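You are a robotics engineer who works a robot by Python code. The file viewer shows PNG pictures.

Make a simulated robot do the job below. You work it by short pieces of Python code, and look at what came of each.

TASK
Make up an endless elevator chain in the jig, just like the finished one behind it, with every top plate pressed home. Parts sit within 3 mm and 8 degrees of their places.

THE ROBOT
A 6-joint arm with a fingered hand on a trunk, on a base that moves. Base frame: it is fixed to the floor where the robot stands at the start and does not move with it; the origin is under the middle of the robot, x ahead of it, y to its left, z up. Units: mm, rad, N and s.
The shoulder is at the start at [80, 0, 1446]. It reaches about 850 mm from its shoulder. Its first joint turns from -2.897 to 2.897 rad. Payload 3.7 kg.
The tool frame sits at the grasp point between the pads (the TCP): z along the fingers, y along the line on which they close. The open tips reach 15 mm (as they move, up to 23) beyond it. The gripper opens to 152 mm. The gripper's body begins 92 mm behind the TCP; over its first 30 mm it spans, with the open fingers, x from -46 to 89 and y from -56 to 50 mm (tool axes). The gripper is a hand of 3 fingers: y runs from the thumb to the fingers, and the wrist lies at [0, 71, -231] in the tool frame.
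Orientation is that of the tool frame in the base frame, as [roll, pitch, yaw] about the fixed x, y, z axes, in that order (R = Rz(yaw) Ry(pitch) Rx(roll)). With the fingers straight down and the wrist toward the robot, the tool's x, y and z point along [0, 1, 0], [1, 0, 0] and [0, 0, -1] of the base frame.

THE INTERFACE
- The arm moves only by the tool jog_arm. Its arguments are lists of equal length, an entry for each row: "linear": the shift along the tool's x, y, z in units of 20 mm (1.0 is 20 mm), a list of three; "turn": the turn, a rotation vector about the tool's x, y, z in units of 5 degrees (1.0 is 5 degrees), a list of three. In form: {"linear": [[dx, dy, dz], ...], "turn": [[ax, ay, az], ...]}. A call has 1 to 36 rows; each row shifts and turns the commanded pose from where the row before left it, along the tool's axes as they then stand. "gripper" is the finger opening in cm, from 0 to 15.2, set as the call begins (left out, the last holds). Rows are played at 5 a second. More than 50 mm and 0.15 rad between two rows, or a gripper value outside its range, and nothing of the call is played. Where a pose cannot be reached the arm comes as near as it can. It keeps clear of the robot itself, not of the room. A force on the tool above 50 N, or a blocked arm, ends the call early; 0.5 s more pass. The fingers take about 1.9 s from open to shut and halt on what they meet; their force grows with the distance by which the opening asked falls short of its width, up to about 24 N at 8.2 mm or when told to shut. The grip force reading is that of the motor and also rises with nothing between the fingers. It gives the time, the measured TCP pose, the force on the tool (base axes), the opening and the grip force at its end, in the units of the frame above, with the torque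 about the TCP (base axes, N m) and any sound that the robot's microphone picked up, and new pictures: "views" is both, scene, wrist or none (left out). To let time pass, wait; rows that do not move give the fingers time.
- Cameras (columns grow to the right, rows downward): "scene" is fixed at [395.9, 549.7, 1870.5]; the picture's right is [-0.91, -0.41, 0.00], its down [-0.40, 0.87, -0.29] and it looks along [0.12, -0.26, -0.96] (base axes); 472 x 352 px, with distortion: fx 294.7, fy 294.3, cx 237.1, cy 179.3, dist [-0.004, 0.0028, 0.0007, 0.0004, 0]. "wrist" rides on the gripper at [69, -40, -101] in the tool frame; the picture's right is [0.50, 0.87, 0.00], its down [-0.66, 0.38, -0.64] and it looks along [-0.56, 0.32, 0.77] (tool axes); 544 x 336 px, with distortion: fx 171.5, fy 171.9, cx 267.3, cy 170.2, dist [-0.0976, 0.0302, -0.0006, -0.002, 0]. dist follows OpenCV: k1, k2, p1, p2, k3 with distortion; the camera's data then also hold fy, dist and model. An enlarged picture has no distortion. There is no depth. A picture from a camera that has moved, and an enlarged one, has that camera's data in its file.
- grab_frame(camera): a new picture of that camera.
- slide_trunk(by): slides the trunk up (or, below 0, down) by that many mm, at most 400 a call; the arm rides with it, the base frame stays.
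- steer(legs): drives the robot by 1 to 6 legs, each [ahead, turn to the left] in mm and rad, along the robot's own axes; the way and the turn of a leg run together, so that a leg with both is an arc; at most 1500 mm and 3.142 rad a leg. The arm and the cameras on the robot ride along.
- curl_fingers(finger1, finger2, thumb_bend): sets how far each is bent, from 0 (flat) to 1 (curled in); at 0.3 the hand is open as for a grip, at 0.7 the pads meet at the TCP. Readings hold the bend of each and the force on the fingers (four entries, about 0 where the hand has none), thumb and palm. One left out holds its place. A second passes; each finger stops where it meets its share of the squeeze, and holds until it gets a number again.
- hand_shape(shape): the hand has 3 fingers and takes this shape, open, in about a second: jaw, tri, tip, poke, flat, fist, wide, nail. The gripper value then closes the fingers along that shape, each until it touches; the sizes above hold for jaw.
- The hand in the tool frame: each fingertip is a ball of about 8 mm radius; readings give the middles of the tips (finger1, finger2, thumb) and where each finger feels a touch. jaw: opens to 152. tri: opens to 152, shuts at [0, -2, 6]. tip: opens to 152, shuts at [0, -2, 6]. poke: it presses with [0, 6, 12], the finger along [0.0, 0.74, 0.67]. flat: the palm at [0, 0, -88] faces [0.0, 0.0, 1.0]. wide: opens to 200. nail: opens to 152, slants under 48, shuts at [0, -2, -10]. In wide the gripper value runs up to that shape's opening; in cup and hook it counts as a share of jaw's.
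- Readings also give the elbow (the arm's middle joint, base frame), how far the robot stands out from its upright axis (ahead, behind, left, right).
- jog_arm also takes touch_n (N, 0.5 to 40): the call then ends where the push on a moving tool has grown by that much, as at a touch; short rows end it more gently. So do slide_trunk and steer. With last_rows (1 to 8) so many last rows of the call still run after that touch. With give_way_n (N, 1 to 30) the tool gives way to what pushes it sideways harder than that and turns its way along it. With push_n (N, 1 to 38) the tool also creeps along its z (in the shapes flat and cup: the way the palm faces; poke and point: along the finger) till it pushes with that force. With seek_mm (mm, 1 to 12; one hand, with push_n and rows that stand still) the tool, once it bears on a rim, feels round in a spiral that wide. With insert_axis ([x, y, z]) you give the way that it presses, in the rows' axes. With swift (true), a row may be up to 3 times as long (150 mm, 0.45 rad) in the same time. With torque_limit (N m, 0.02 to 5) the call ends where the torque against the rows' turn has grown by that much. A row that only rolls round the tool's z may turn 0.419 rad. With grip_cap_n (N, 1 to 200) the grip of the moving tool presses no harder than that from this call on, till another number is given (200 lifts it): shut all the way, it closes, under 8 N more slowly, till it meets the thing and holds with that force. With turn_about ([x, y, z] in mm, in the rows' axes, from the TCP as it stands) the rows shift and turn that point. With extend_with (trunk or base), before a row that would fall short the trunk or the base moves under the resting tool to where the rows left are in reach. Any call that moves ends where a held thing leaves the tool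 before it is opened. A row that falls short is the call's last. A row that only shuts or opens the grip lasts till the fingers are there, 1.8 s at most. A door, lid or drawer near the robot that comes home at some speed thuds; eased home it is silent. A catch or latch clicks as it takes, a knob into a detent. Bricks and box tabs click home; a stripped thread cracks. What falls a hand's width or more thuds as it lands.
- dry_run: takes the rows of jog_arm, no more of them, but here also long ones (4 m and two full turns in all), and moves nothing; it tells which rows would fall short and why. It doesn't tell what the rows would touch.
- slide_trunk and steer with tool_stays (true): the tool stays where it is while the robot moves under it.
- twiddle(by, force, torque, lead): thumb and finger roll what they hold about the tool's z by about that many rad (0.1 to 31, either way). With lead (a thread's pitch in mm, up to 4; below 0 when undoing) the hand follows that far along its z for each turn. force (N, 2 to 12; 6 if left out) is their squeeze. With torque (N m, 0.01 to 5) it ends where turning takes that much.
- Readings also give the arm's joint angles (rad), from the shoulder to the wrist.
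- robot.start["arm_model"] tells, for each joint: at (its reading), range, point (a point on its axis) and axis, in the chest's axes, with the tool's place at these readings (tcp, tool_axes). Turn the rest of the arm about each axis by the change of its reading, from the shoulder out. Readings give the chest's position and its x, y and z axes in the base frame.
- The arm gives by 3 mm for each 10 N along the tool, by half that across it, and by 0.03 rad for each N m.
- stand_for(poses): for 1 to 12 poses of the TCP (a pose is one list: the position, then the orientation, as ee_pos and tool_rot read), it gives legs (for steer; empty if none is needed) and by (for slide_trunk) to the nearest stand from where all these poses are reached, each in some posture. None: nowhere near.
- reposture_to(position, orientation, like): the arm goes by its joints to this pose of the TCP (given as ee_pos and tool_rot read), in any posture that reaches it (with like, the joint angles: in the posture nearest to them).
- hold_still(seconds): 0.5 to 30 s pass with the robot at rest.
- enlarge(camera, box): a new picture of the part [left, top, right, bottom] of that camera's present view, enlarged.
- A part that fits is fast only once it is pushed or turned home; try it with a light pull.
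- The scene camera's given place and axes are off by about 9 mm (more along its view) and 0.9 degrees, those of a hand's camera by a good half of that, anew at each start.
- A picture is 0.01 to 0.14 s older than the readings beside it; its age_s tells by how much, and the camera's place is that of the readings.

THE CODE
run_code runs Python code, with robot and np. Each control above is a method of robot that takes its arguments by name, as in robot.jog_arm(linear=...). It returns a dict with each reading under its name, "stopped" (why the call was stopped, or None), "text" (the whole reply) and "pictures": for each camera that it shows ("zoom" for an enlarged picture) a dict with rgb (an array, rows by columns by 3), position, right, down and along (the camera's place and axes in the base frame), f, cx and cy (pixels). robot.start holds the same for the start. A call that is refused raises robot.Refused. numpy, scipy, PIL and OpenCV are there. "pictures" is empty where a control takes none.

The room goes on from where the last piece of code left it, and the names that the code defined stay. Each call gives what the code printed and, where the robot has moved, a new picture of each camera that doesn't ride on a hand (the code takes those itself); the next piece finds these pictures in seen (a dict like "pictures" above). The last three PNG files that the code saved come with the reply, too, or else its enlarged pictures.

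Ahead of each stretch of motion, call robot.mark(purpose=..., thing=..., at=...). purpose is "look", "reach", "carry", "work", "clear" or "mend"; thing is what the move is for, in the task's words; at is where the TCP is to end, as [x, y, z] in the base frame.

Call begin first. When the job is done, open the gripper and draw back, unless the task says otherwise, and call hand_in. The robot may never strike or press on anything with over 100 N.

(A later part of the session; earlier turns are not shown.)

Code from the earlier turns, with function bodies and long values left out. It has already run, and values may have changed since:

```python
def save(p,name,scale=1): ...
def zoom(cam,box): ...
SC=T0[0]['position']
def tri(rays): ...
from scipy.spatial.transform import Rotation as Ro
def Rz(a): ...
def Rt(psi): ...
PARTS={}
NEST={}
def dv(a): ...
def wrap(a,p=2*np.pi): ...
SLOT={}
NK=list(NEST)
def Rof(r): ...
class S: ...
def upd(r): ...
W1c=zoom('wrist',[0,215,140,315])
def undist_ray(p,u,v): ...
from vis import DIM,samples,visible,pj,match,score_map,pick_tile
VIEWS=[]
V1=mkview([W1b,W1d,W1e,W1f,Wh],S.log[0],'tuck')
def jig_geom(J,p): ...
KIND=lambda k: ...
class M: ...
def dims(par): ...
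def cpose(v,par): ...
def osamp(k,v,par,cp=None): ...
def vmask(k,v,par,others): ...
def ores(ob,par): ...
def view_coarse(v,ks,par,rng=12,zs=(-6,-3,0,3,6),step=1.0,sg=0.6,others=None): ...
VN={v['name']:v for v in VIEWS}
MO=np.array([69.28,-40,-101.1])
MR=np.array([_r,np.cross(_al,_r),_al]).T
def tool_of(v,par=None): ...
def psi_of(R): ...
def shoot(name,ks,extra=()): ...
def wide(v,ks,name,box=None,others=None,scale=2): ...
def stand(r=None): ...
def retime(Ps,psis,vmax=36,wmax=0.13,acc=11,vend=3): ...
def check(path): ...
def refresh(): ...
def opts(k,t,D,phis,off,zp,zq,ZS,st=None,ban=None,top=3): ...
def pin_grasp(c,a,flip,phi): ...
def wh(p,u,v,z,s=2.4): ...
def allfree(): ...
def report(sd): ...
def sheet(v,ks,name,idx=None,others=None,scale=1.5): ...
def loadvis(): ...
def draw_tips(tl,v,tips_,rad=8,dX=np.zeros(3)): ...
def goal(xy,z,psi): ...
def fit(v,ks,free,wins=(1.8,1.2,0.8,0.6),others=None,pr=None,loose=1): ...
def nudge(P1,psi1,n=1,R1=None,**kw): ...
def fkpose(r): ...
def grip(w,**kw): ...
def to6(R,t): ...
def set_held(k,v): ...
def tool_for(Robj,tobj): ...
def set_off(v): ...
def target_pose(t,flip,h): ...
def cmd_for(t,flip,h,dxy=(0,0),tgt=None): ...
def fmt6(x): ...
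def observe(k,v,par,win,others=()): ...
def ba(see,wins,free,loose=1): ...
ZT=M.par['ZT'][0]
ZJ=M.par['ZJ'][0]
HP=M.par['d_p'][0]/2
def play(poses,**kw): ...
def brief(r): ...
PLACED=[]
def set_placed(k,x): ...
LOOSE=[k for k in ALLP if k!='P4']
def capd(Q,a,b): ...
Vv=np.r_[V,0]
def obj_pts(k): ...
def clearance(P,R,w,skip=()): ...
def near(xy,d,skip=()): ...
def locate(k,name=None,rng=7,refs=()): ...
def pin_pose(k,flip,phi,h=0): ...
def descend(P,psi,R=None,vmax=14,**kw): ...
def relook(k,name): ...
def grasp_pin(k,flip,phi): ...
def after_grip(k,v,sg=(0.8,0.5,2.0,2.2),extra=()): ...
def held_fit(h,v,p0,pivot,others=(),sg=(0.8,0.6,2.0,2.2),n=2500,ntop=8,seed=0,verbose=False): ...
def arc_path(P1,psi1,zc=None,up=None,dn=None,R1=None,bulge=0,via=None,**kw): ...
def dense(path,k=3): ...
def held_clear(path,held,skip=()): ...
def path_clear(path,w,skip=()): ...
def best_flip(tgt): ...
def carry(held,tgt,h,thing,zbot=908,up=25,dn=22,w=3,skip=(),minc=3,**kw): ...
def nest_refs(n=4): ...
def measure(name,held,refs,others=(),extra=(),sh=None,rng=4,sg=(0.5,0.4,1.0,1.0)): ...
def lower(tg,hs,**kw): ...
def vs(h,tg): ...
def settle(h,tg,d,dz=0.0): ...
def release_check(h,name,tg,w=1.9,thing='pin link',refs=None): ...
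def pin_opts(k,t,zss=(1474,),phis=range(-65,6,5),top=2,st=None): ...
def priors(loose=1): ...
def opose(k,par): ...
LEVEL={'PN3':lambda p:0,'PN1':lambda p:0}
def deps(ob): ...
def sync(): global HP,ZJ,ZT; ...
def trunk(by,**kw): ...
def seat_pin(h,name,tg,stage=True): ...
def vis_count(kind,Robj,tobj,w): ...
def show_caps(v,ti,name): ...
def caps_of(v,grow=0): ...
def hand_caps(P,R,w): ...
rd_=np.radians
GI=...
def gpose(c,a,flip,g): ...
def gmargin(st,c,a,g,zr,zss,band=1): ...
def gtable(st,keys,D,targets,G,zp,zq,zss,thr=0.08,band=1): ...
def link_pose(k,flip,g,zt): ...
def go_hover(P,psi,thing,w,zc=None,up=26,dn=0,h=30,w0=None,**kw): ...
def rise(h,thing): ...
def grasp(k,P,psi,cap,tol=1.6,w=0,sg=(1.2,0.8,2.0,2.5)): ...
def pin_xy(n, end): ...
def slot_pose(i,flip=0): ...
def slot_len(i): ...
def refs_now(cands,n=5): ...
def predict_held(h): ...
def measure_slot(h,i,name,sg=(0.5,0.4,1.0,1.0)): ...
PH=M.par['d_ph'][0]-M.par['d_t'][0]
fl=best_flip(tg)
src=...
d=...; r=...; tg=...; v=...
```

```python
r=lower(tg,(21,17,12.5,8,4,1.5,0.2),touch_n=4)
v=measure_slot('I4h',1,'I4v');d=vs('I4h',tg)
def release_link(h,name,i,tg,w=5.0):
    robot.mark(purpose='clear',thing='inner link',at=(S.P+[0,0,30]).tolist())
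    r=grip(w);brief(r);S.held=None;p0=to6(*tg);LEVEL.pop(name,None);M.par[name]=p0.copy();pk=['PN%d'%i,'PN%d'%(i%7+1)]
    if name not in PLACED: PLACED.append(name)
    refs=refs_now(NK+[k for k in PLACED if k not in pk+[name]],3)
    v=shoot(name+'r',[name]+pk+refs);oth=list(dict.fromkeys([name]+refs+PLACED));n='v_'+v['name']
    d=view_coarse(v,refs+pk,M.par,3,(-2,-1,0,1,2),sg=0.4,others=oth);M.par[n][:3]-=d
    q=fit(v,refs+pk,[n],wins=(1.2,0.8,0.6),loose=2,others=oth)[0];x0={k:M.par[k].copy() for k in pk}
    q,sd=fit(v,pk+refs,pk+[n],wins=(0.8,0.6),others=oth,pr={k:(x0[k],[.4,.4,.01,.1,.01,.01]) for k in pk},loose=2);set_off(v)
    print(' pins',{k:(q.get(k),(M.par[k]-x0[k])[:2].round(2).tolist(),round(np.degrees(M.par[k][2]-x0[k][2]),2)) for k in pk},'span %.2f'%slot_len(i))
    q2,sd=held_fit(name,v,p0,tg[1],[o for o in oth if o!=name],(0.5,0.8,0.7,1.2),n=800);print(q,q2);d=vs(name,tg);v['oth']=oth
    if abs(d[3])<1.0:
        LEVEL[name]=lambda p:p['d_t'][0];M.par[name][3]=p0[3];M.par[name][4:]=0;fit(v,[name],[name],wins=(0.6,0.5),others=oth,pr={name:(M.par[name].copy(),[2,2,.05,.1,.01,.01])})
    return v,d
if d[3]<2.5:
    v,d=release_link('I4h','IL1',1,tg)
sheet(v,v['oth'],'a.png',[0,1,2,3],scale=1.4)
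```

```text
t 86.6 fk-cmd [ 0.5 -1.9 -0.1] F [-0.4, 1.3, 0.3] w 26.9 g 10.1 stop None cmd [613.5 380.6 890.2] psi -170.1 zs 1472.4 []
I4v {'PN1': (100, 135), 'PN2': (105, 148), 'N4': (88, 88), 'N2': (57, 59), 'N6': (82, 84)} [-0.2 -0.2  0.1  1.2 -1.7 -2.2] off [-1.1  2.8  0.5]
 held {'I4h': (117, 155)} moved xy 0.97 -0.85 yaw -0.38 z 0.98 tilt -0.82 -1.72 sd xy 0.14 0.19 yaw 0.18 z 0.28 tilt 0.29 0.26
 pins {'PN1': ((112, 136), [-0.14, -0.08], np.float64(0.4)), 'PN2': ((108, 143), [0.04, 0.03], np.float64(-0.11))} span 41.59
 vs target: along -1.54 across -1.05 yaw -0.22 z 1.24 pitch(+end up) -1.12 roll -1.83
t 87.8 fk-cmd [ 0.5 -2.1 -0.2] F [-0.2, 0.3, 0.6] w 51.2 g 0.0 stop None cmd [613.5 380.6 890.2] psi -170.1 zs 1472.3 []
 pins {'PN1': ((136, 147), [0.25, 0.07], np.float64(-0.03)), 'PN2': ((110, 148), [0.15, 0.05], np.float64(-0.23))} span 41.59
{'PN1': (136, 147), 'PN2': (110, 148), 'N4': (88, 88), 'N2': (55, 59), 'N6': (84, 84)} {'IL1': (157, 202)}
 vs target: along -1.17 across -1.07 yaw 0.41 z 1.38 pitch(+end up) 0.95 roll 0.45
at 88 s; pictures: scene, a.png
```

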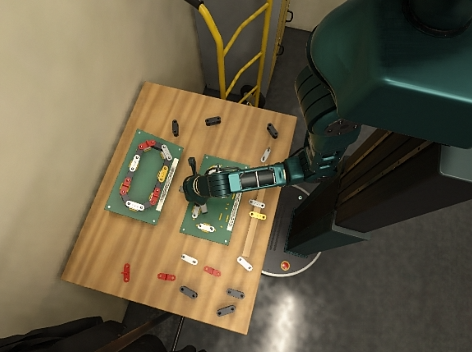

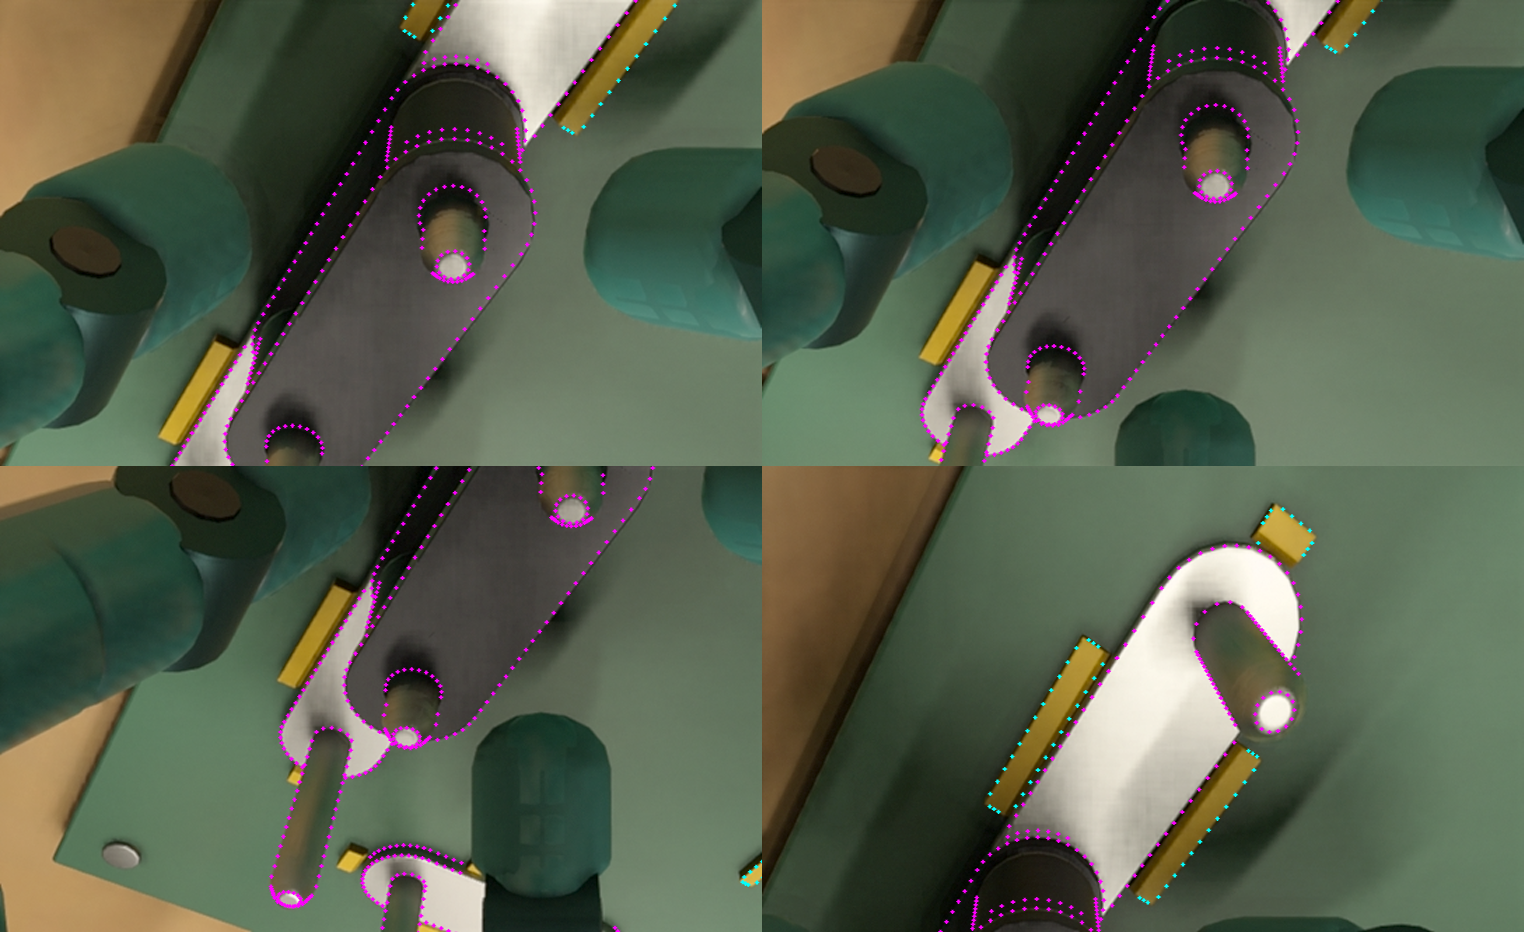

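```python
NOHOLE=set()
def vmask(k,v,par,others):
    W,T,Mk,G=osamp(k,v,par);Rc,oc=cpose(v,par)
    ks=[k]+[o for o in others if o!=k and o[0]!='N'];objs=[(KIND(o),)+opose(o,par) for o in ks]
    Mk=Mk.copy()
    if k in NOHOLE or (k in PLACED and k[0]!='P'): Mk&=G!=1
    if Mk.any(): Mk[Mk]=visible(W[Mk],oc,objs,caps_of(v),dims(par),0)
    return W,T,Mk,G
name='IL1';p0=to6(*tg);M.par[name]=p0.copy()
q,sd=fit(v,[name],[name],wins=(0.8,0.6,0.4),others=v['oth'],pr={name:(p0,[2,2,.05,1,.03,.03])});print(q,fmt6(sd[name]));vs(name,tg)
sheet(v,v['oth'],'a.png',[0,2],scale=2)
```

```text
{'IL1': (149, 181)} xy 0.11 0.16 yaw 0.13 z 0.23 tilt 0.23 0.22
 vs target: along -0.30 across -0.77 yaw -0.27 z 0.52 pitch(+end up) -0.17 roll -0.62
at 88 s; pictures: a.png
```

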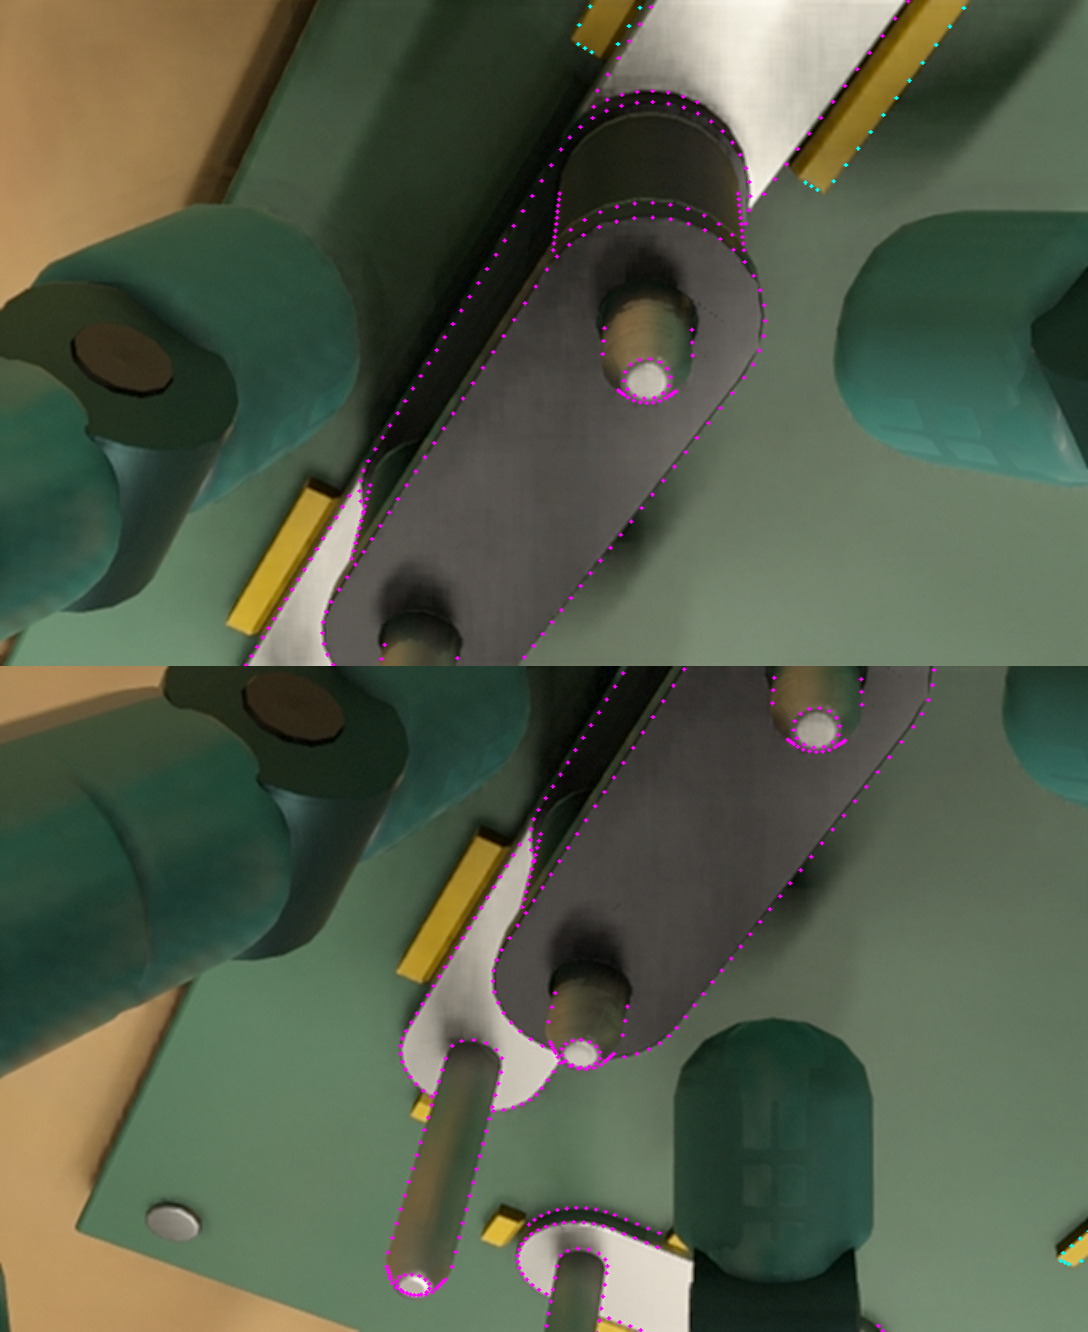

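```python
LEVEL['IL1']=lambda p:p['d_t'][0];M.par['IL1'][3]=p0[3];M.par['IL1'][4:]=0
fit(v,['IL1'],['IL1'],wins=(0.6,0.5),others=v['oth'],pr={'IL1':(M.par['IL1'].copy(),[2,2,.05,.1,.01,.01])})
def start_link(k,gn,i,zs=None,**kw):
    st=stand();zs=zs or (st[3],)
    m=gmargin(st,*PARTS[k],GI[gn],(880,935),zs,S.band);m2=gmargin(st,*SLOT['L%d'%i],GI[gn],(890,945),zs,S.band)
    P,psi=link_pose(k,m[1],GI[gn],ZT+27.7);xy,ps2=gpose(*SLOT['L%d'%i],m2[1],GI[gn])
    print(m,m2,clearance(P,Rt(psi),58,[k]),clearance(np.r_[xy,ZJ+2.5+27.7],Rt(ps2),50))
    S.job=(k,gn,i,m[1])
    r=go_hover(P,psi,'inner link',5.8,h=27,**kw)
    if r:
        v,q=locate(k);sheet(v,v['oth'],'a.png',[0],scale=1.6);return q
q=start_link('I1','a1',2,zc=935,via=[660,230])
```

```text
(0.36, 1, np.float64(1472.3), np.float64(2.601581213968907)) (0.35, 0, np.float64(1472.3), np.float64(-4.024519866981752)) {'board': 1.1} {'PN3': 10.8, 'PN2': 12.0, 'IL1': 18.3}
clear {'IL1': 10.4, 'board': 10.2}
rows 15 margin 0.13 end 0.41 every row is in reach
t 91.2 fk-cmd [ 0.6 -3.1 -1.2] F [-0.5, 0.4, -0.4] w 59.0 g 0.1 stop None cmd [835.4 176.2 906.4] psi 148.9 zs 1472.3 []
I1a {'I1': (200, 226)} moved [1.2 0.4] -0.0 view [-0.  -0.  -1.2 -1.6 -0.   0. ] off [-1.8  3.4  1.5] 0.12
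at 91 s; pictures: scene, b.png, a.png
```

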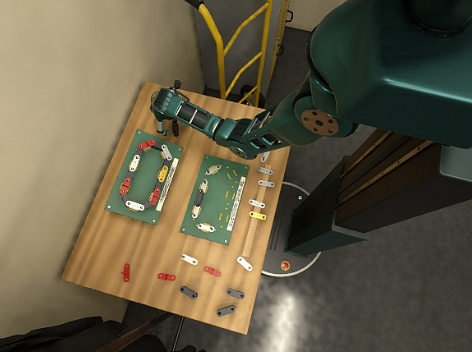

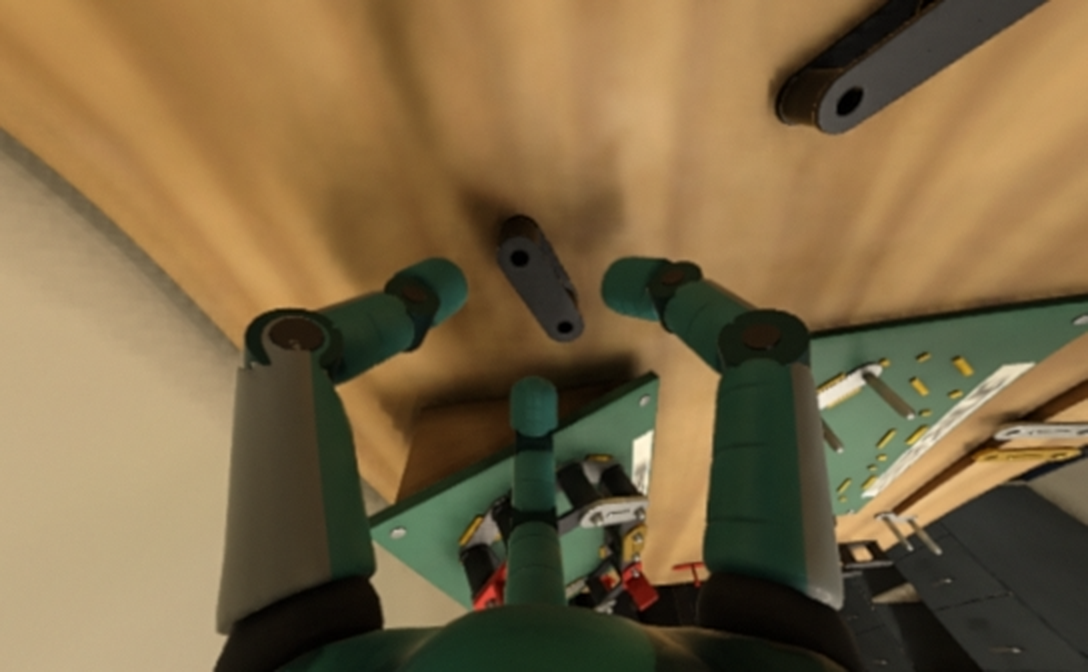

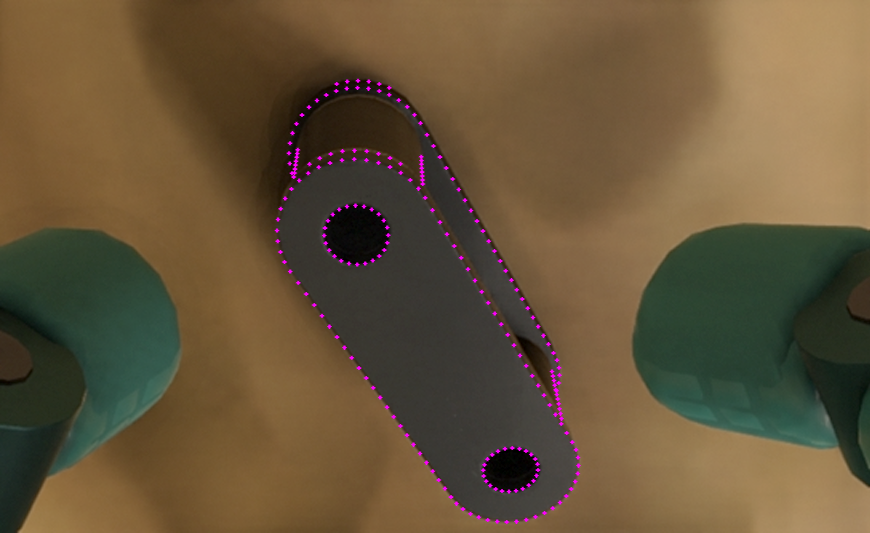

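```python
def wray(v,p,u,vv,s):
    Rc,oc=cpose(v,M.par);d=undist_ray(p,u/s,vv/s);return oc,Rc@(np.array([p['right'],p['down'],p['along']])@d)
def sr2(u,v_):
    e=M.par['v_scene'];return SC+e[:3],Ro.from_rotvec(e[3:]).as_matrix()@(np.array([1050-v_/1.4,850-u/1.4,750])-SC)
v=VN['I1a'];pw=S.last['pictures']['wrist']
for n,a,b,c in (('near',(901,358),(658,377),(600,52)),('far',(897,56),(371,524),(2,326))):
    print(n,[np.round(x,1) for x in tri([sr2(*a),wray(v,pw,*b,2),wray(V1,W1c,*c,2)])])
tb=zoom('wrist',[180,170,340,270]);save(tb,'a.png',2)
tk=zoom('wrist',[220,180,312,300]);save(tk,'b.png',2)
```

```text
near [array([764.7, 232. , 869.4]), array([1. , 0.9, 0.6])]
far [array([918.5, 256.8, 941. ]), array([1. , 1.5, 0.9])]
at 91 s; pictures: a.png, b.png
```

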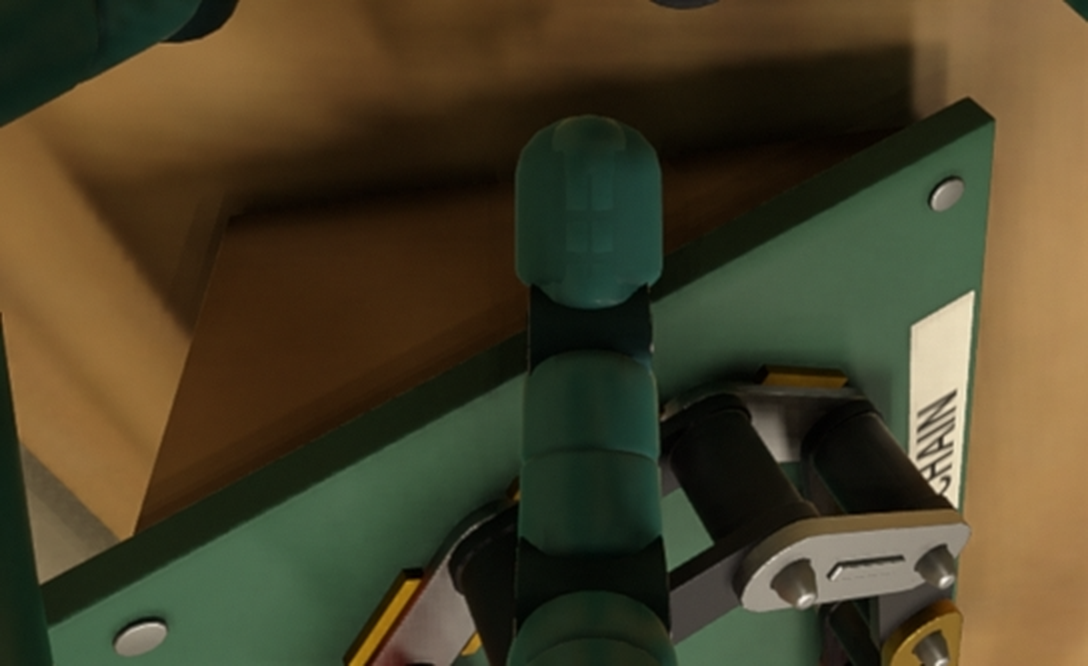

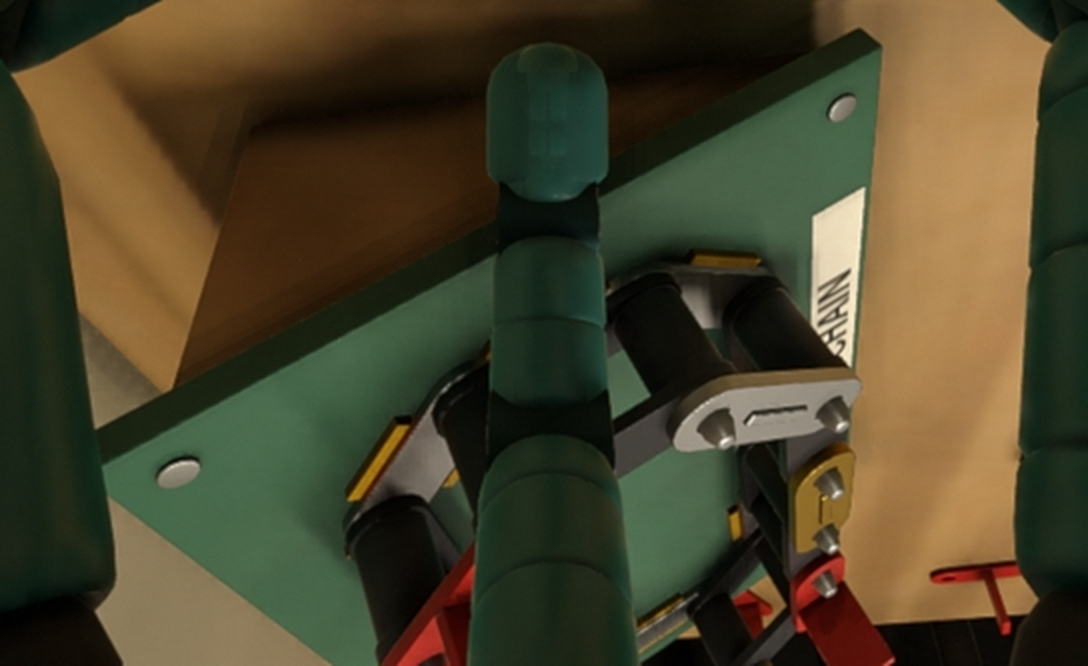

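```python
c0=np.array([764.7,231.5,870.]);c1=np.array([918.5,256.3,942.]);nb=np.cross(c1-c0,Vv);nb/=np.linalg.norm(nb)
g=np.array([(a,b) for a in np.linspace(0,1,45) for b in np.linspace(0,298,50)]);BOARD=c0+g[:,:1]*(c1-c0)+g[:,1:]*Vv
ch=(g[:,0]>0.14)&(g[:,0]<0.92)&(g[:,1]>20)&(g[:,1]<280);BOARD=np.vstack([BOARD,BOARD[ch]+nb*36,BOARD[g[:,1]==0]-[0,0,8],[[848,293,977]],[[841,287,977]]])
def grasp(k,P,psi,cap,tol=1.6,w=0,sg=(1.2,0.8,2.0,2.5),wpre=None,wait=2):
    r=descend(P,psi,**({} if wpre is None else dict(gripper=wpre)));brief(r)
    v,Pt,R,q=relook(k,k+'g');e=P-Pt;print(q,'err',e.round(2),np.degrees(wrap(psi-psi_of(R))).round(2))
    if np.hypot(*e[:2])>3.5 or q[k][0]<0.55*q[k][1]: print('NOT GRIPPED');return v
    if np.linalg.norm(e)>tol+0.3:
        r=nudge(P+S.off,psi+S.dpsi);v,Pt,R,q=relook(k,k+'g');print(' nudged, err',(P-Pt).round(2))
    r=upd(robot.jog_arm(linear=[[0,0,0]]*(1+wait),turn=[[0,0,0]]*(1+wait),gripper=w,grip_cap_n=cap));brief(r);print(r['finger forces'],r['fingertips'],r.get('touch'))
    v=after_grip(k,v,sg);print(' in tool',S.ht.round(1));return v
k,gn,i,f=S.job;P,psi=link_pose(k,f,GI[gn],ZT+27.7);c=clearance(P,Rt(psi),50,[k]);print(c)
if min(list(c.values())+[99])>3:
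    v=grasp(k,P,psi,10,wpre=5.0);sheet(v,v['oth'],'a.png',[0],scale=1.8)
```

```text
{'board': 6.3}
t 92.3 fk-cmd [ 0.1 -3.1 -3.3] F [0.4, 0.9, 0.7] w 46.8 g 0.0 stop None cmd [835.7 176.9 880.4] psi 149.2 zs 1472.3 []
{'I1': (192, 237)} err [-0.09 -0.43  2.08] -0.34
 nudged, err [ 0.11 -0.54 -0.83]
t 94.6 fk-cmd [ 0.1 -2.2 -2.4] F [0.3, 0.5, 0.4] w 22.2 g 6.5 stop None cmd [835.6 176.4 882.4] psi 148.8 zs 1472.3 []
[9.8, 5.3, 0.0, 0.0, 4.4, 0.1] [[19.9, 10.5, 6.9], [-14.7, 7.8, 5.2], [-0.7, -16.7, 4.5]] [[14.8, 9.5, 6.5], [-7.6, 11.1, 5.5], [4.6, -14.0, 4.6]]
 gripped {'I1h': (169, 200)} xy -0.30 -1.55 yaw 0.52 z 1.70 tilt 0.92 -3.30 sd xy 0.09 0.22 yaw 0.15 z 0.23 tilt 0.23 0.25
 in tool [ 6.7  1.8 26.8]
at 95 s; pictures: scene, a.png
```

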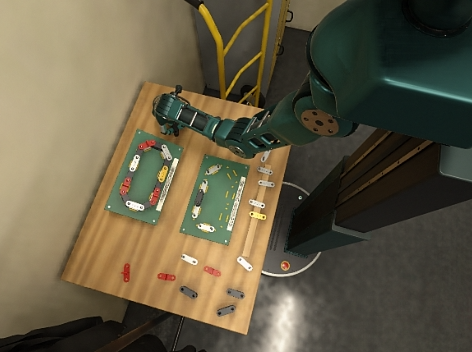

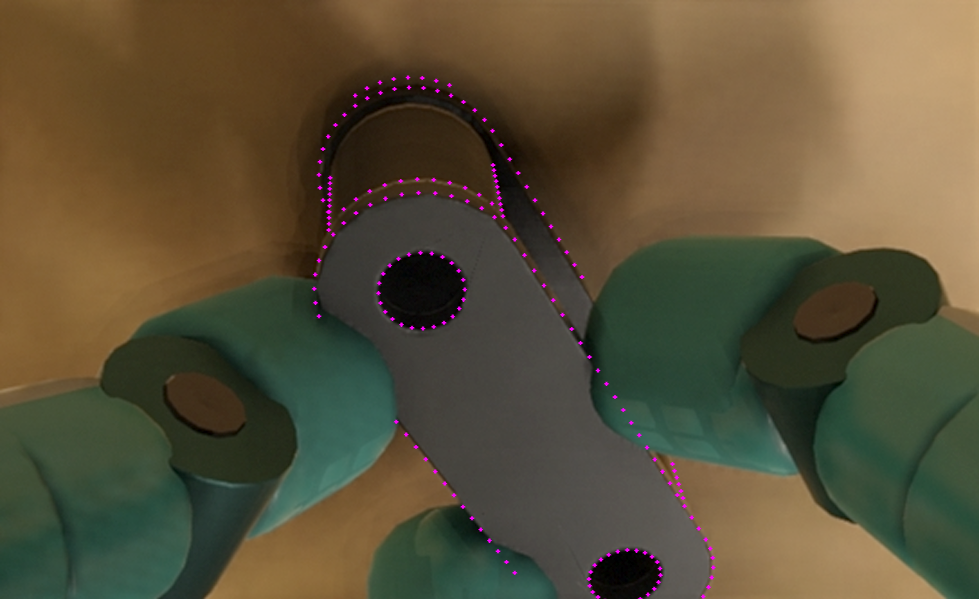

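```python
def carry_link(h,i,**kw):
    tg=slot_pose(i);fl=best_flip(tg);tg=slot_pose(i,fl);print('flip',fl,'span %.2f'%slot_len(i))
    kw.setdefault('zbot',912);kw.setdefault('up',30)
    r=carry(h,tg,PH+4.5,'inner link',dn=3,w=26,minc=2.5,**kw)
    if r:
        print(r['finger forces'],r['fingertips'])
        v=measure_slot(h,i,h+'p',sg=(0.8,0.7,1.2,1.8));tg=slot_pose(i,fl);d=vs(h,tg);sheet(v,v['oth'],'a.png',[0],scale=1.8);S.fl=fl;return d
def worst(d): return np.hypot(*d[:2])+abs(wrap(d[2],np.pi))*10
def insert_link(h,i,d):
    fl=S.fl;tg=slot_pose(i,fl)
    for hs in ((PH+3.3,PH+1.8,PH+0.6),(PH+0.3,PH-0.8)):
        r=lower(tg,hs,touch_n=3)
        v=measure_slot(h,i,h+'s');tg=slot_pose(i,fl);d=vs(h,tg)
        if r['stopped'] or worst(d)<0.75: break
    if r['stopped'] or worst(d)>1.2: sheet(v,v['oth'],'a.png',[0],scale=1.8);print('HALT');return
    r=lower(tg,(d[3]-0.7,d[3]-2.2,PH-4.5,PH-8,PH-12.5,17,12,7.5,3.5,1.2,0.0),touch_n=4)
    NOHOLE.add(h);v=measure_slot(h,i,h+'v');d=vs(h,tg)
    if d[3]<2.5: v,d=release_link(h,'IL%d'%i,i,tg)
    else: print('NOT DOWN')
    sheet(v,v['oth'],'a.png',[0,1,2,3],scale=1.4)
d=carry_link('I1h',2,via=[720,170])
```

```text
flip 1 span 40.91
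held clear {'PN3': 4.5, 'PN2': 4.5} hand clear {'board': 14.2}
rows 14 margin 0.38 end 0.39 every row is in reach
t 97.7 fk-cmd [ 0.4 -1.8 -1.5] F [0.4, -0.7, -1.2] w 21.5 g 9.9 stop None cmd [641.5 303.5 929.7] psi 129.3 zs 1472.3 []
[13.0, 7.5, 0.0, 0.0, 5.5, 0.0] [[19.9, 12.1, 6.4], [-11.1, 6.8, 2.7], [-0.3, -15.0, 3.6]]
I1hp {'PN2': (12, 19), 'PN3': (137, 156), 'N4': (88, 88), 'N5': (84, 84), 'N3': (67, 67)} [ 0.3 -0.2 -0.6  0.2  2.3  0.3] off [-1.1  2.3  2.1]
 held {'I1h': (151, 175)} moved xy 0.48 1.98 yaw 0.62 z -1.21 tilt 2.77 -3.12 sd xy 0.08 0.18 yaw 0.14 z 0.20 tilt 0.22 0.21
 pins {'PN2': ((31, 33), [0.21, 0.1], np.float64(0.08)), 'PN3': ((138, 156), [0.02, 0.03], np.float64(-0.03))} span 40.94
 vs target: along 2.00 across 0.14 yaw 1.15 z 38.36 pitch(+end up) 2.07 roll -3.19
at 98 s; pictures: scene, b.png, a.png
```

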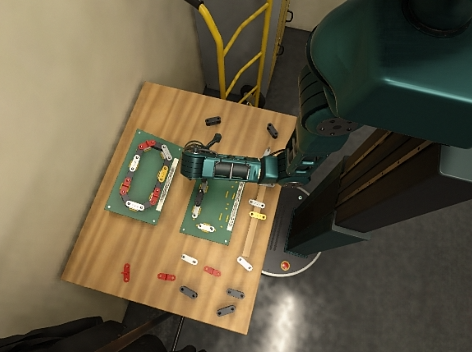

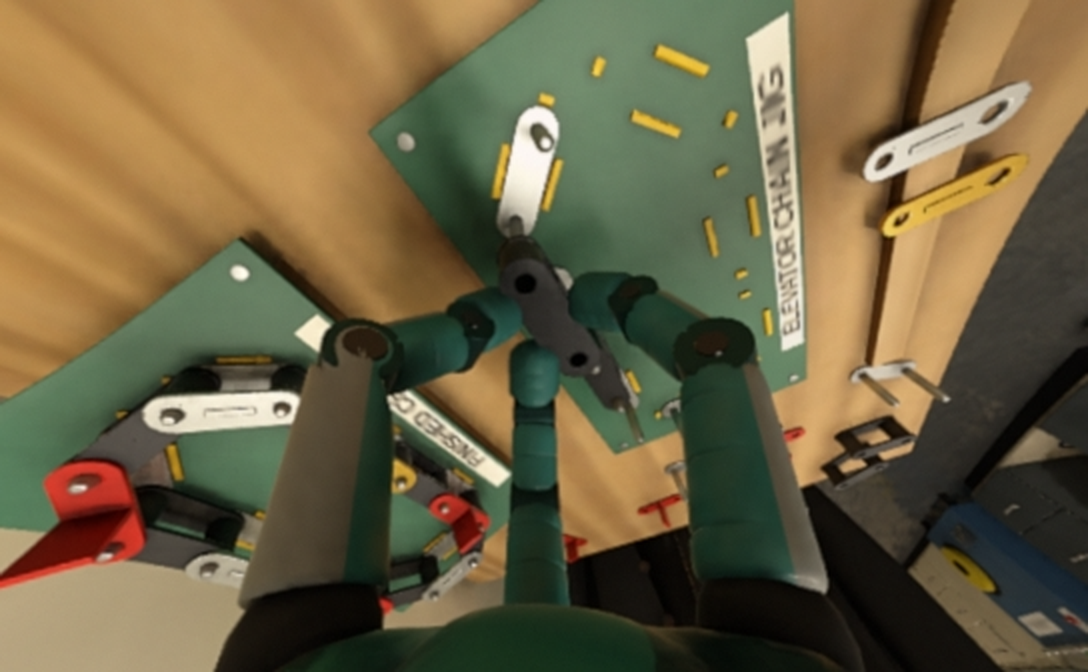

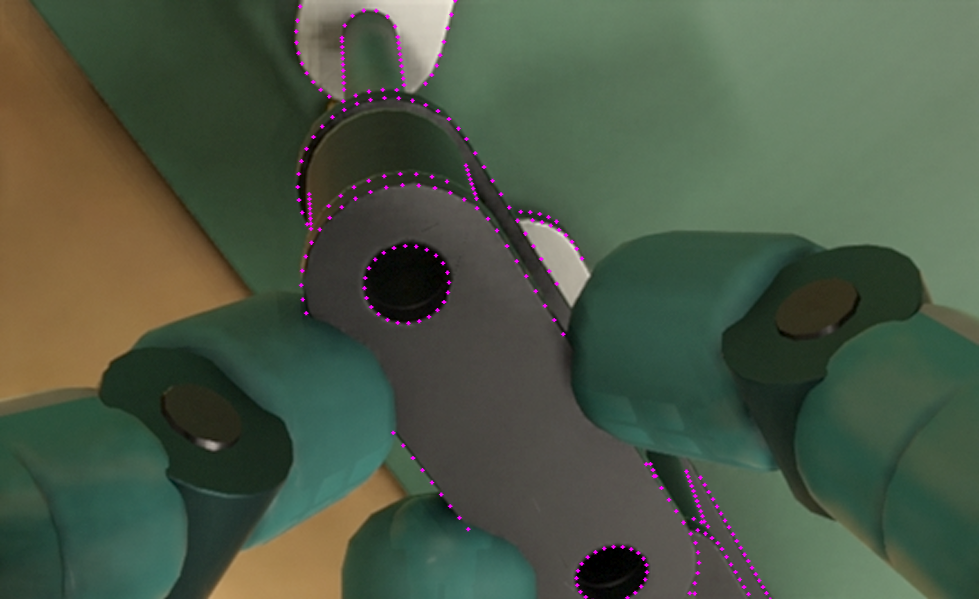

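```python
insert_link('I1h',2,d)
```

```text
t 98.7 fk-cmd [ 0.3 -1.7 -1. ] F [-0.2, 0.4, -0.8] w 21.5 g 9.5 stop None cmd [643.4 302.6 925.8] psi 128.0 zs 1472.3 []
I1hs {'PN2': (35, 39), 'PN3': (129, 147), 'N4': (88, 88), 'N5': (84, 84), 'N3': (67, 67)} [ 1.2 -0.   0.5 -0.6  0.7  1.3] off [-0.7  2.4  1.7]
 held {'I1h': (156, 174)} moved xy 0.23 0.13 yaw 0.12 z -0.15 tilt 0.22 -0.56 sd xy 0.10 0.17 yaw 0.15 z 0.21 tilt 0.22 0.25
 pins {'PN2': ((37, 42), [0.03, 0.02], np.float64(-0.04)), 'PN3': ((125, 139), [-0.03, -0.06], np.float64(0.01))} span 41.01
 vs target: along 0.14 across 0.02 yaw 0.09 z 35.20 pitch(+end up) 0.44 roll -0.97
t 101.2 fk-cmd [ 1.  -2.  -0.9] F [0.3, 0.1, -1.4] w 21.4 g 9.3 stop None cmd [643.8 302.8 890.5] psi 127.9 zs 1472.3 []
I1hv {'PN2': (59, 91), 'PN3': (74, 132), 'N4': (88, 88), 'N3': (66, 68), 'IL1': (144, 181)} [ 0.5  0.2 -0.2  0.8  1.2  0.1] off [-1.8  2.4  1.6]
 held {'I1h': (102, 121)} moved xy -0.31 -0.96 yaw -0.06 z 0.73 tilt -1.00 0.41 sd xy 0.09 0.23 yaw 0.18 z 0.30 tilt 0.32 0.26
 pins {'PN2': ((79, 92), [0.1, 0.03], np.float64(0.52)), 'PN3': ((95, 129), [0.03, 0.27], np.float64(-0.73))} span 40.94
 vs target: along -0.92 across -0.60 yaw 0.12 z 0.85 pitch(+end up) -0.73 roll 0.68
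t 102.2 fk-cmd [ 1.  -2.  -0.9] F [0.6, 0.2, -0.4] w 50.3 g 0.0 stop None cmd [643.8 302.8 890.5] psi 127.9 zs 1472.3 []
 pins {'PN2': ((81, 94), [0.02, -0.09], np.float64(0.41)), 'PN3': ((98, 130), [0.02, 0.22], np.float64(-0.82))} span 40.84
{'PN2': (81, 94), 'PN3': (98, 130), 'N4': (88, 88), 'IL1': (164, 189), 'N3': (64, 64)} {'IL2': (142, 167)}
 vs target: along 0.54 across -0.78 yaw 0.70 z -0.51 pitch(+end up) 0.13 roll 0.88
at 102 s; pictures: scene, a.png
```

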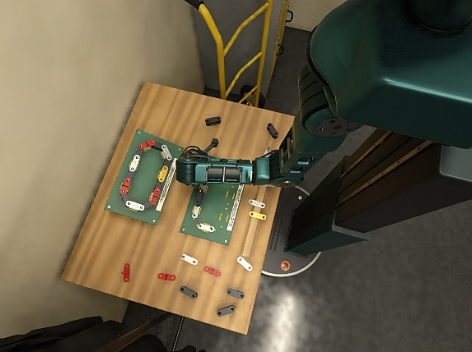

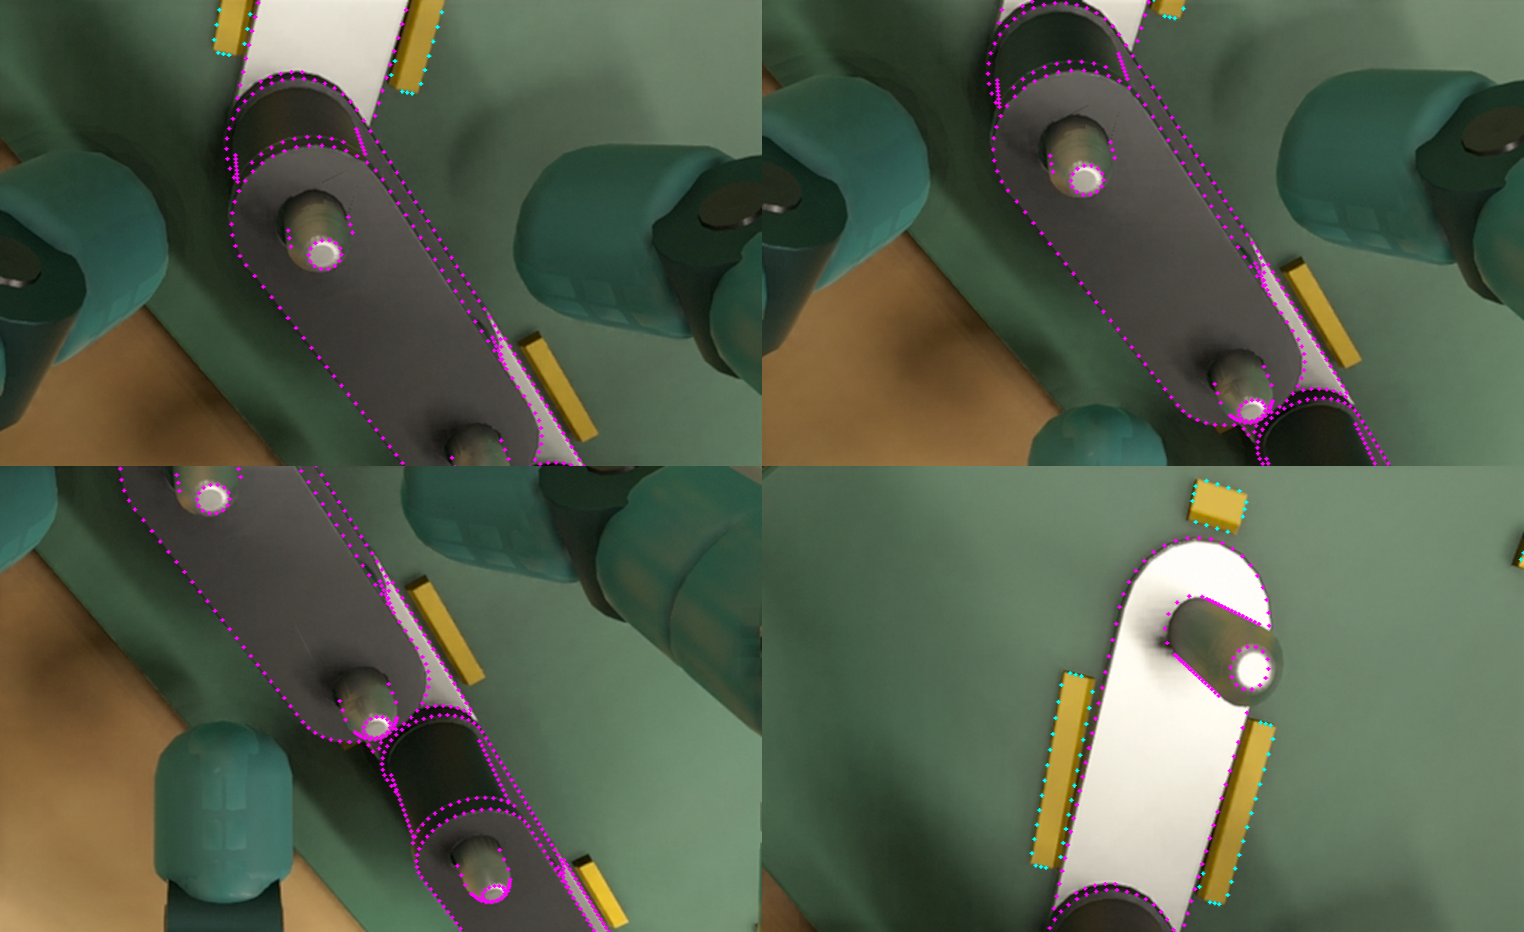

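```python
def refit_placed(v,ks,wins=(1.0,0.7,0.5)):
    n='v_'+v['name'];refs=[k for k in v['ks'] if k[0]=='N'];x0={k:M.par[k].copy() for k in ks}
    q,sd=fit(v,ks+refs,ks+[n],wins=wins,others=v['oth'],pr={k:(x0[k],[1,1,.03,.1,.01,.01]) for k in ks},loose=2);set_off(v);print(q)
def state():
    for k in sorted(PLACED,key=lambda k:(k[0],k[-1])):
        c,a=jig_geom(M.par['J'],M.par['d_p'][0])[('L' if k[0]=='I' else 'N')+k[-1]];d=M.par[k][:2]-c
        print(k,'%.2f %.2f %.2f'%(d@dv(a),d@dv(a+np.pi/2),np.degrees(wrap(M.par[k][2]-a,np.pi))),end=' | ')
    print()
v=VIEWS[-1];refit_placed(v,['PN2','PN3','IL2','IL1']);state()
_rl=release_link
def release_link(h,name,i,tg,w=5.0):
    v,d=_rl(h,name,i,tg,w)
    if name in LEVEL: refit_placed(v,['PN%d'%i,'PN%d'%(i%7+1),name]);state()
    return v,d
st=stand();gtable(st,['I6','I7','I5','I2'],SLOT,['L7'],GI,(880,935),(890,945),(st[3],))
for gn in('a1','bt'):
    m=gmargin(st,*PARTS['I6'],GI[gn],(880,935),(st[3],));P,psi=link_pose('I6',m[1],GI[gn],ZT+27.7);print(gn,m,clearance(P,Rt(psi),50,['I6']))
```

```text
{'PN2': (85, 97), 'PN3': (118, 131), 'IL2': (147, 169), 'IL1': (169, 189), 'N4': (88, 88), 'N3': (63, 63)}
IL1 0.14 0.75 0.19 | IL2 -0.11 1.31 0.80 | PN1 0.08 0.04 0.23 | PN2 0.31 0.51 0.25 | PN3 -0.65 -0.11 -2.21 | PN7 -0.71 0.14 -0.06 | 
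I6  | L7: bt0.23 a10.24
I7  | L7: b20.22 bt0.21 a10.19
I5  | L7: b20.23 bt0.23 a10.52
I2  | L7: b20.34 a10.22
a1 (0.24, 0, np.float64(1472.3), np.float64(-1.8949301185073262)) {'I7': 12.1}
bt (0.27, 1, np.float64(1472.3), np.float64(3.864656413073961)) {'I7': 8.0}
at 102 s; pictures: none, as the robot has not moved
```

```python
def nominal_slot(i,fl):
    c,a=jig_geom(M.par['J'],M.par['d_p'][0])['L%d'%i];return Rz(a+np.pi*fl),np.r_[c,ZJ+M.par['d_t'][0]]
def insert_link(h,i,d):
    fl=S.fl;tg=slot_pose(i,fl)
    for hs in ((PH+3.3,PH+1.8,PH+0.6),(PH+0.3,PH-0.8)):
        r=lower(tg,hs,touch_n=3)
        v=measure_slot(h,i,h+'s');tg=slot_pose(i,fl);d=vs(h,tg)
        if r['stopped'] or worst(d)<0.75: break
    if r['stopped'] or worst(d)>1.2: sheet(v,v['oth'],'a.png',[0],scale=1.8);print('HALT');return
    r=lower(tg,(d[3]-0.7,d[3]-2.2,PH-4.5,PH-8,PH-12.5,17,14),touch_n=4)
    v=measure_slot(h,i,h+'u');tg=nominal_slot(i,fl);d=vs(h,tg)
    if r['stopped']: sheet(v,v['oth'],'a.png',[0],scale=1.8);print('HALT');return
    r=lower(tg,(12,8,4.5,1.5,0.2),touch_n=4)
    z=fkpose(r)[0][2]-S.P[2];print('fk z above cmd',z-(fkpose(v['rd'])[0][2]-tool_of(v)[0][2]-S.off[2]))
    if not r['stopped'] or r['contact_force'][2]<3: v,d=release_link(h,'IL%d'%i,i,tg)
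    else:
        NOHOLE.add(h);v=measure_slot(h,i,h+'v');d=vs(h,tg);print('STOPPED')
    sheet(v,v['oth'],'a.png',[0,1,2,3],scale=1.4)
q=start_link('I6','a1',7,zc=935)
```

```text
(0.24, 0, np.float64(1472.3), np.float64(-1.8949301185073262)) (0.52, 0, np.float64(1472.3), np.float64(-9.52230701076389)) {'I7': 10.9} {'PN1': 11.7, 'PN7': 13.4}
clear {'IL2': 10.0}
rows 23 margin 0.28 end 0.28 every row is in reach
t 107.1 fk-cmd [ 0.7 -2.5  0.1] F [-0.4, -0.5, 1.0] w 57.2 g 0.0 stop None cmd [378.1 676.8 907.4] psi -108.8 zs 1472.3 []
I6a {'I6': (201, 226)} moved [-1.   0.9] 0.2 view [-0.  -0.   0.6  0.   1.   0. ] off [-1.2  3.3  0.5] -0.16
at 107 s; pictures: scene, b.png, a.png
```

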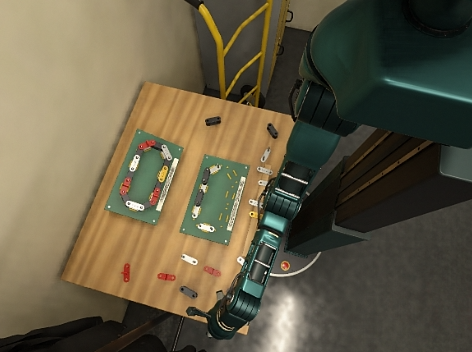

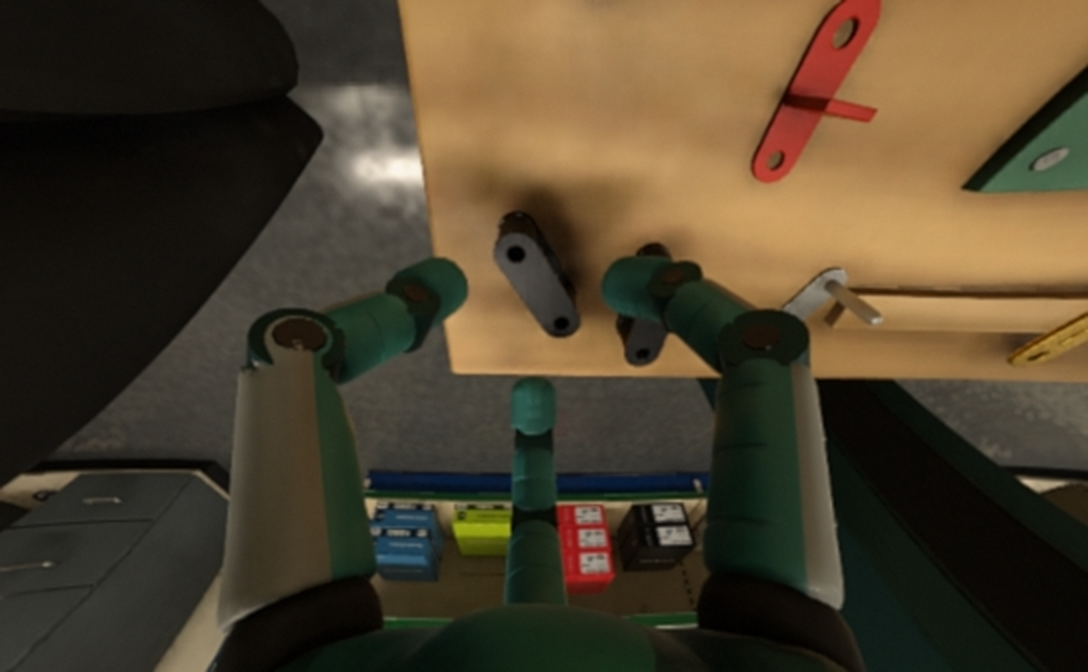

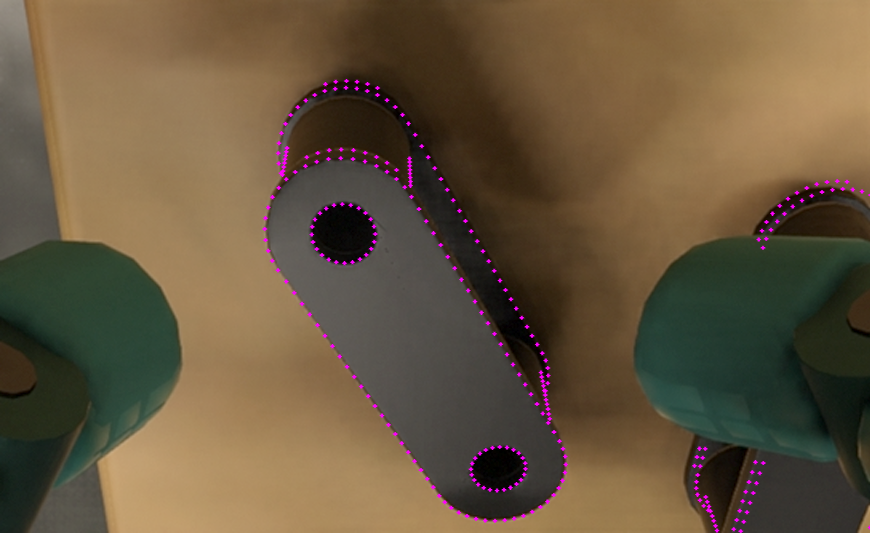

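```python
GI.update({'at':(0,4.0*dv(rd_(-90))),'a1':(-60,4.0*dv(rd_(30))),'a2':(60,4.0*dv(rd_(150)))})
def do_grasp_link():
    k,gn,i,f=S.job;P,psi=link_pose(k,f,GI[gn],ZT+27.7);c=clearance(P,Rt(psi),58,[k]);print(c)
    if min(list(c.values())+[99])>3:
        v=grasp(k,P,psi,9);sheet(v,v['oth'],'c.png',[0],scale=1.6)
    return k not in LOOSE
if do_grasp_link(): d=carry_link('I6h',7,up=34)
```

```text
{'I7': 10.9}
t 108.2 fk-cmd [ 0.  -1.4 -0.2] F [0.6, -0.2, -0.1] w 57.2 g 0.0 stop None cmd [378.9 677.6 879.3] psi -108.5 zs 1472.3 []
{'I6': (220, 238)} err [ 0.46 -0.91  0.42] 0.2
t 110.3 fk-cmd [-0.  -2.  -0.4] F [0.5, 0.2, 0.1] w 22.5 g 6.5 stop None cmd [378.9 677.6 879.3] psi -108.5 zs 1472.3 []
[6.6, 3.7, 0.0, 0.0, 3.8, 0.1] [[18.6, 10.7, 6.5], [-10.7, 6.7, 4.0], [0.0, -15.6, 4.6]] [[14.8, 7.5, 5.0], [-8.1, 11.1, 0.5], [5.5, -14.2, 6.1]]
 gripped {'I6h': (111, 166)} xy -3.23 -2.34 yaw -1.42 z 1.17 tilt 0.76 9.90 sd xy 0.31 0.20 yaw 0.17 z 0.33 tilt 0.38 0.36
 in tool [ 1.9  5.9 26.1]
flip 0 span 41.89
held clear {'PN7': 4.5, 'PN1': 4.5} hand clear {}
rows 16 margin 0.27 end 0.59 every row is in reach
t 114.0 fk-cmd [-0.4 -1.6  0.5] F [-1.0, 0.2, -1.1] w 1.5 g 8.4 stop None cmd [599.2 461.4 927.1] psi 176.3 zs 1472.3 []
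[0.0, 0.0, 0.0, 0.0, 0.0, 0.0] [[7.1, 4.4, 4.8], [-6.4, 3.1, 6.2], [0.2, -7.6, 5.5]]
I6hp {'PN1': (75, 86), 'N6': (76, 76), 'N5': (67, 67), 'IL1': (110, 122)} [ 0.2  0.5 -0.8 -4.4 -2.4  3.7] off [-0.3  2.4  0.5]
 held {'I6h': (35, 149)} moved xy -0.44 -1.71 yaw -1.79 z 0.20 tilt -2.23 0.60 sd xy 0.24 0.26 yaw 0.38 z 0.58 tilt 0.49 0.52
 pins {'PN7': (None, [0.0, 0.0], np.float64(0.0)), 'PN1': ((66, 71), [0.05, 0.09], np.float64(0.13))} span 41.85
 vs target: along 0.25 across -2.12 yaw -1.60 z 39.73 pitch(+end up) 0.99 roll -2.37
at 114 s; pictures: scene, c.png, b.png, a.png
```

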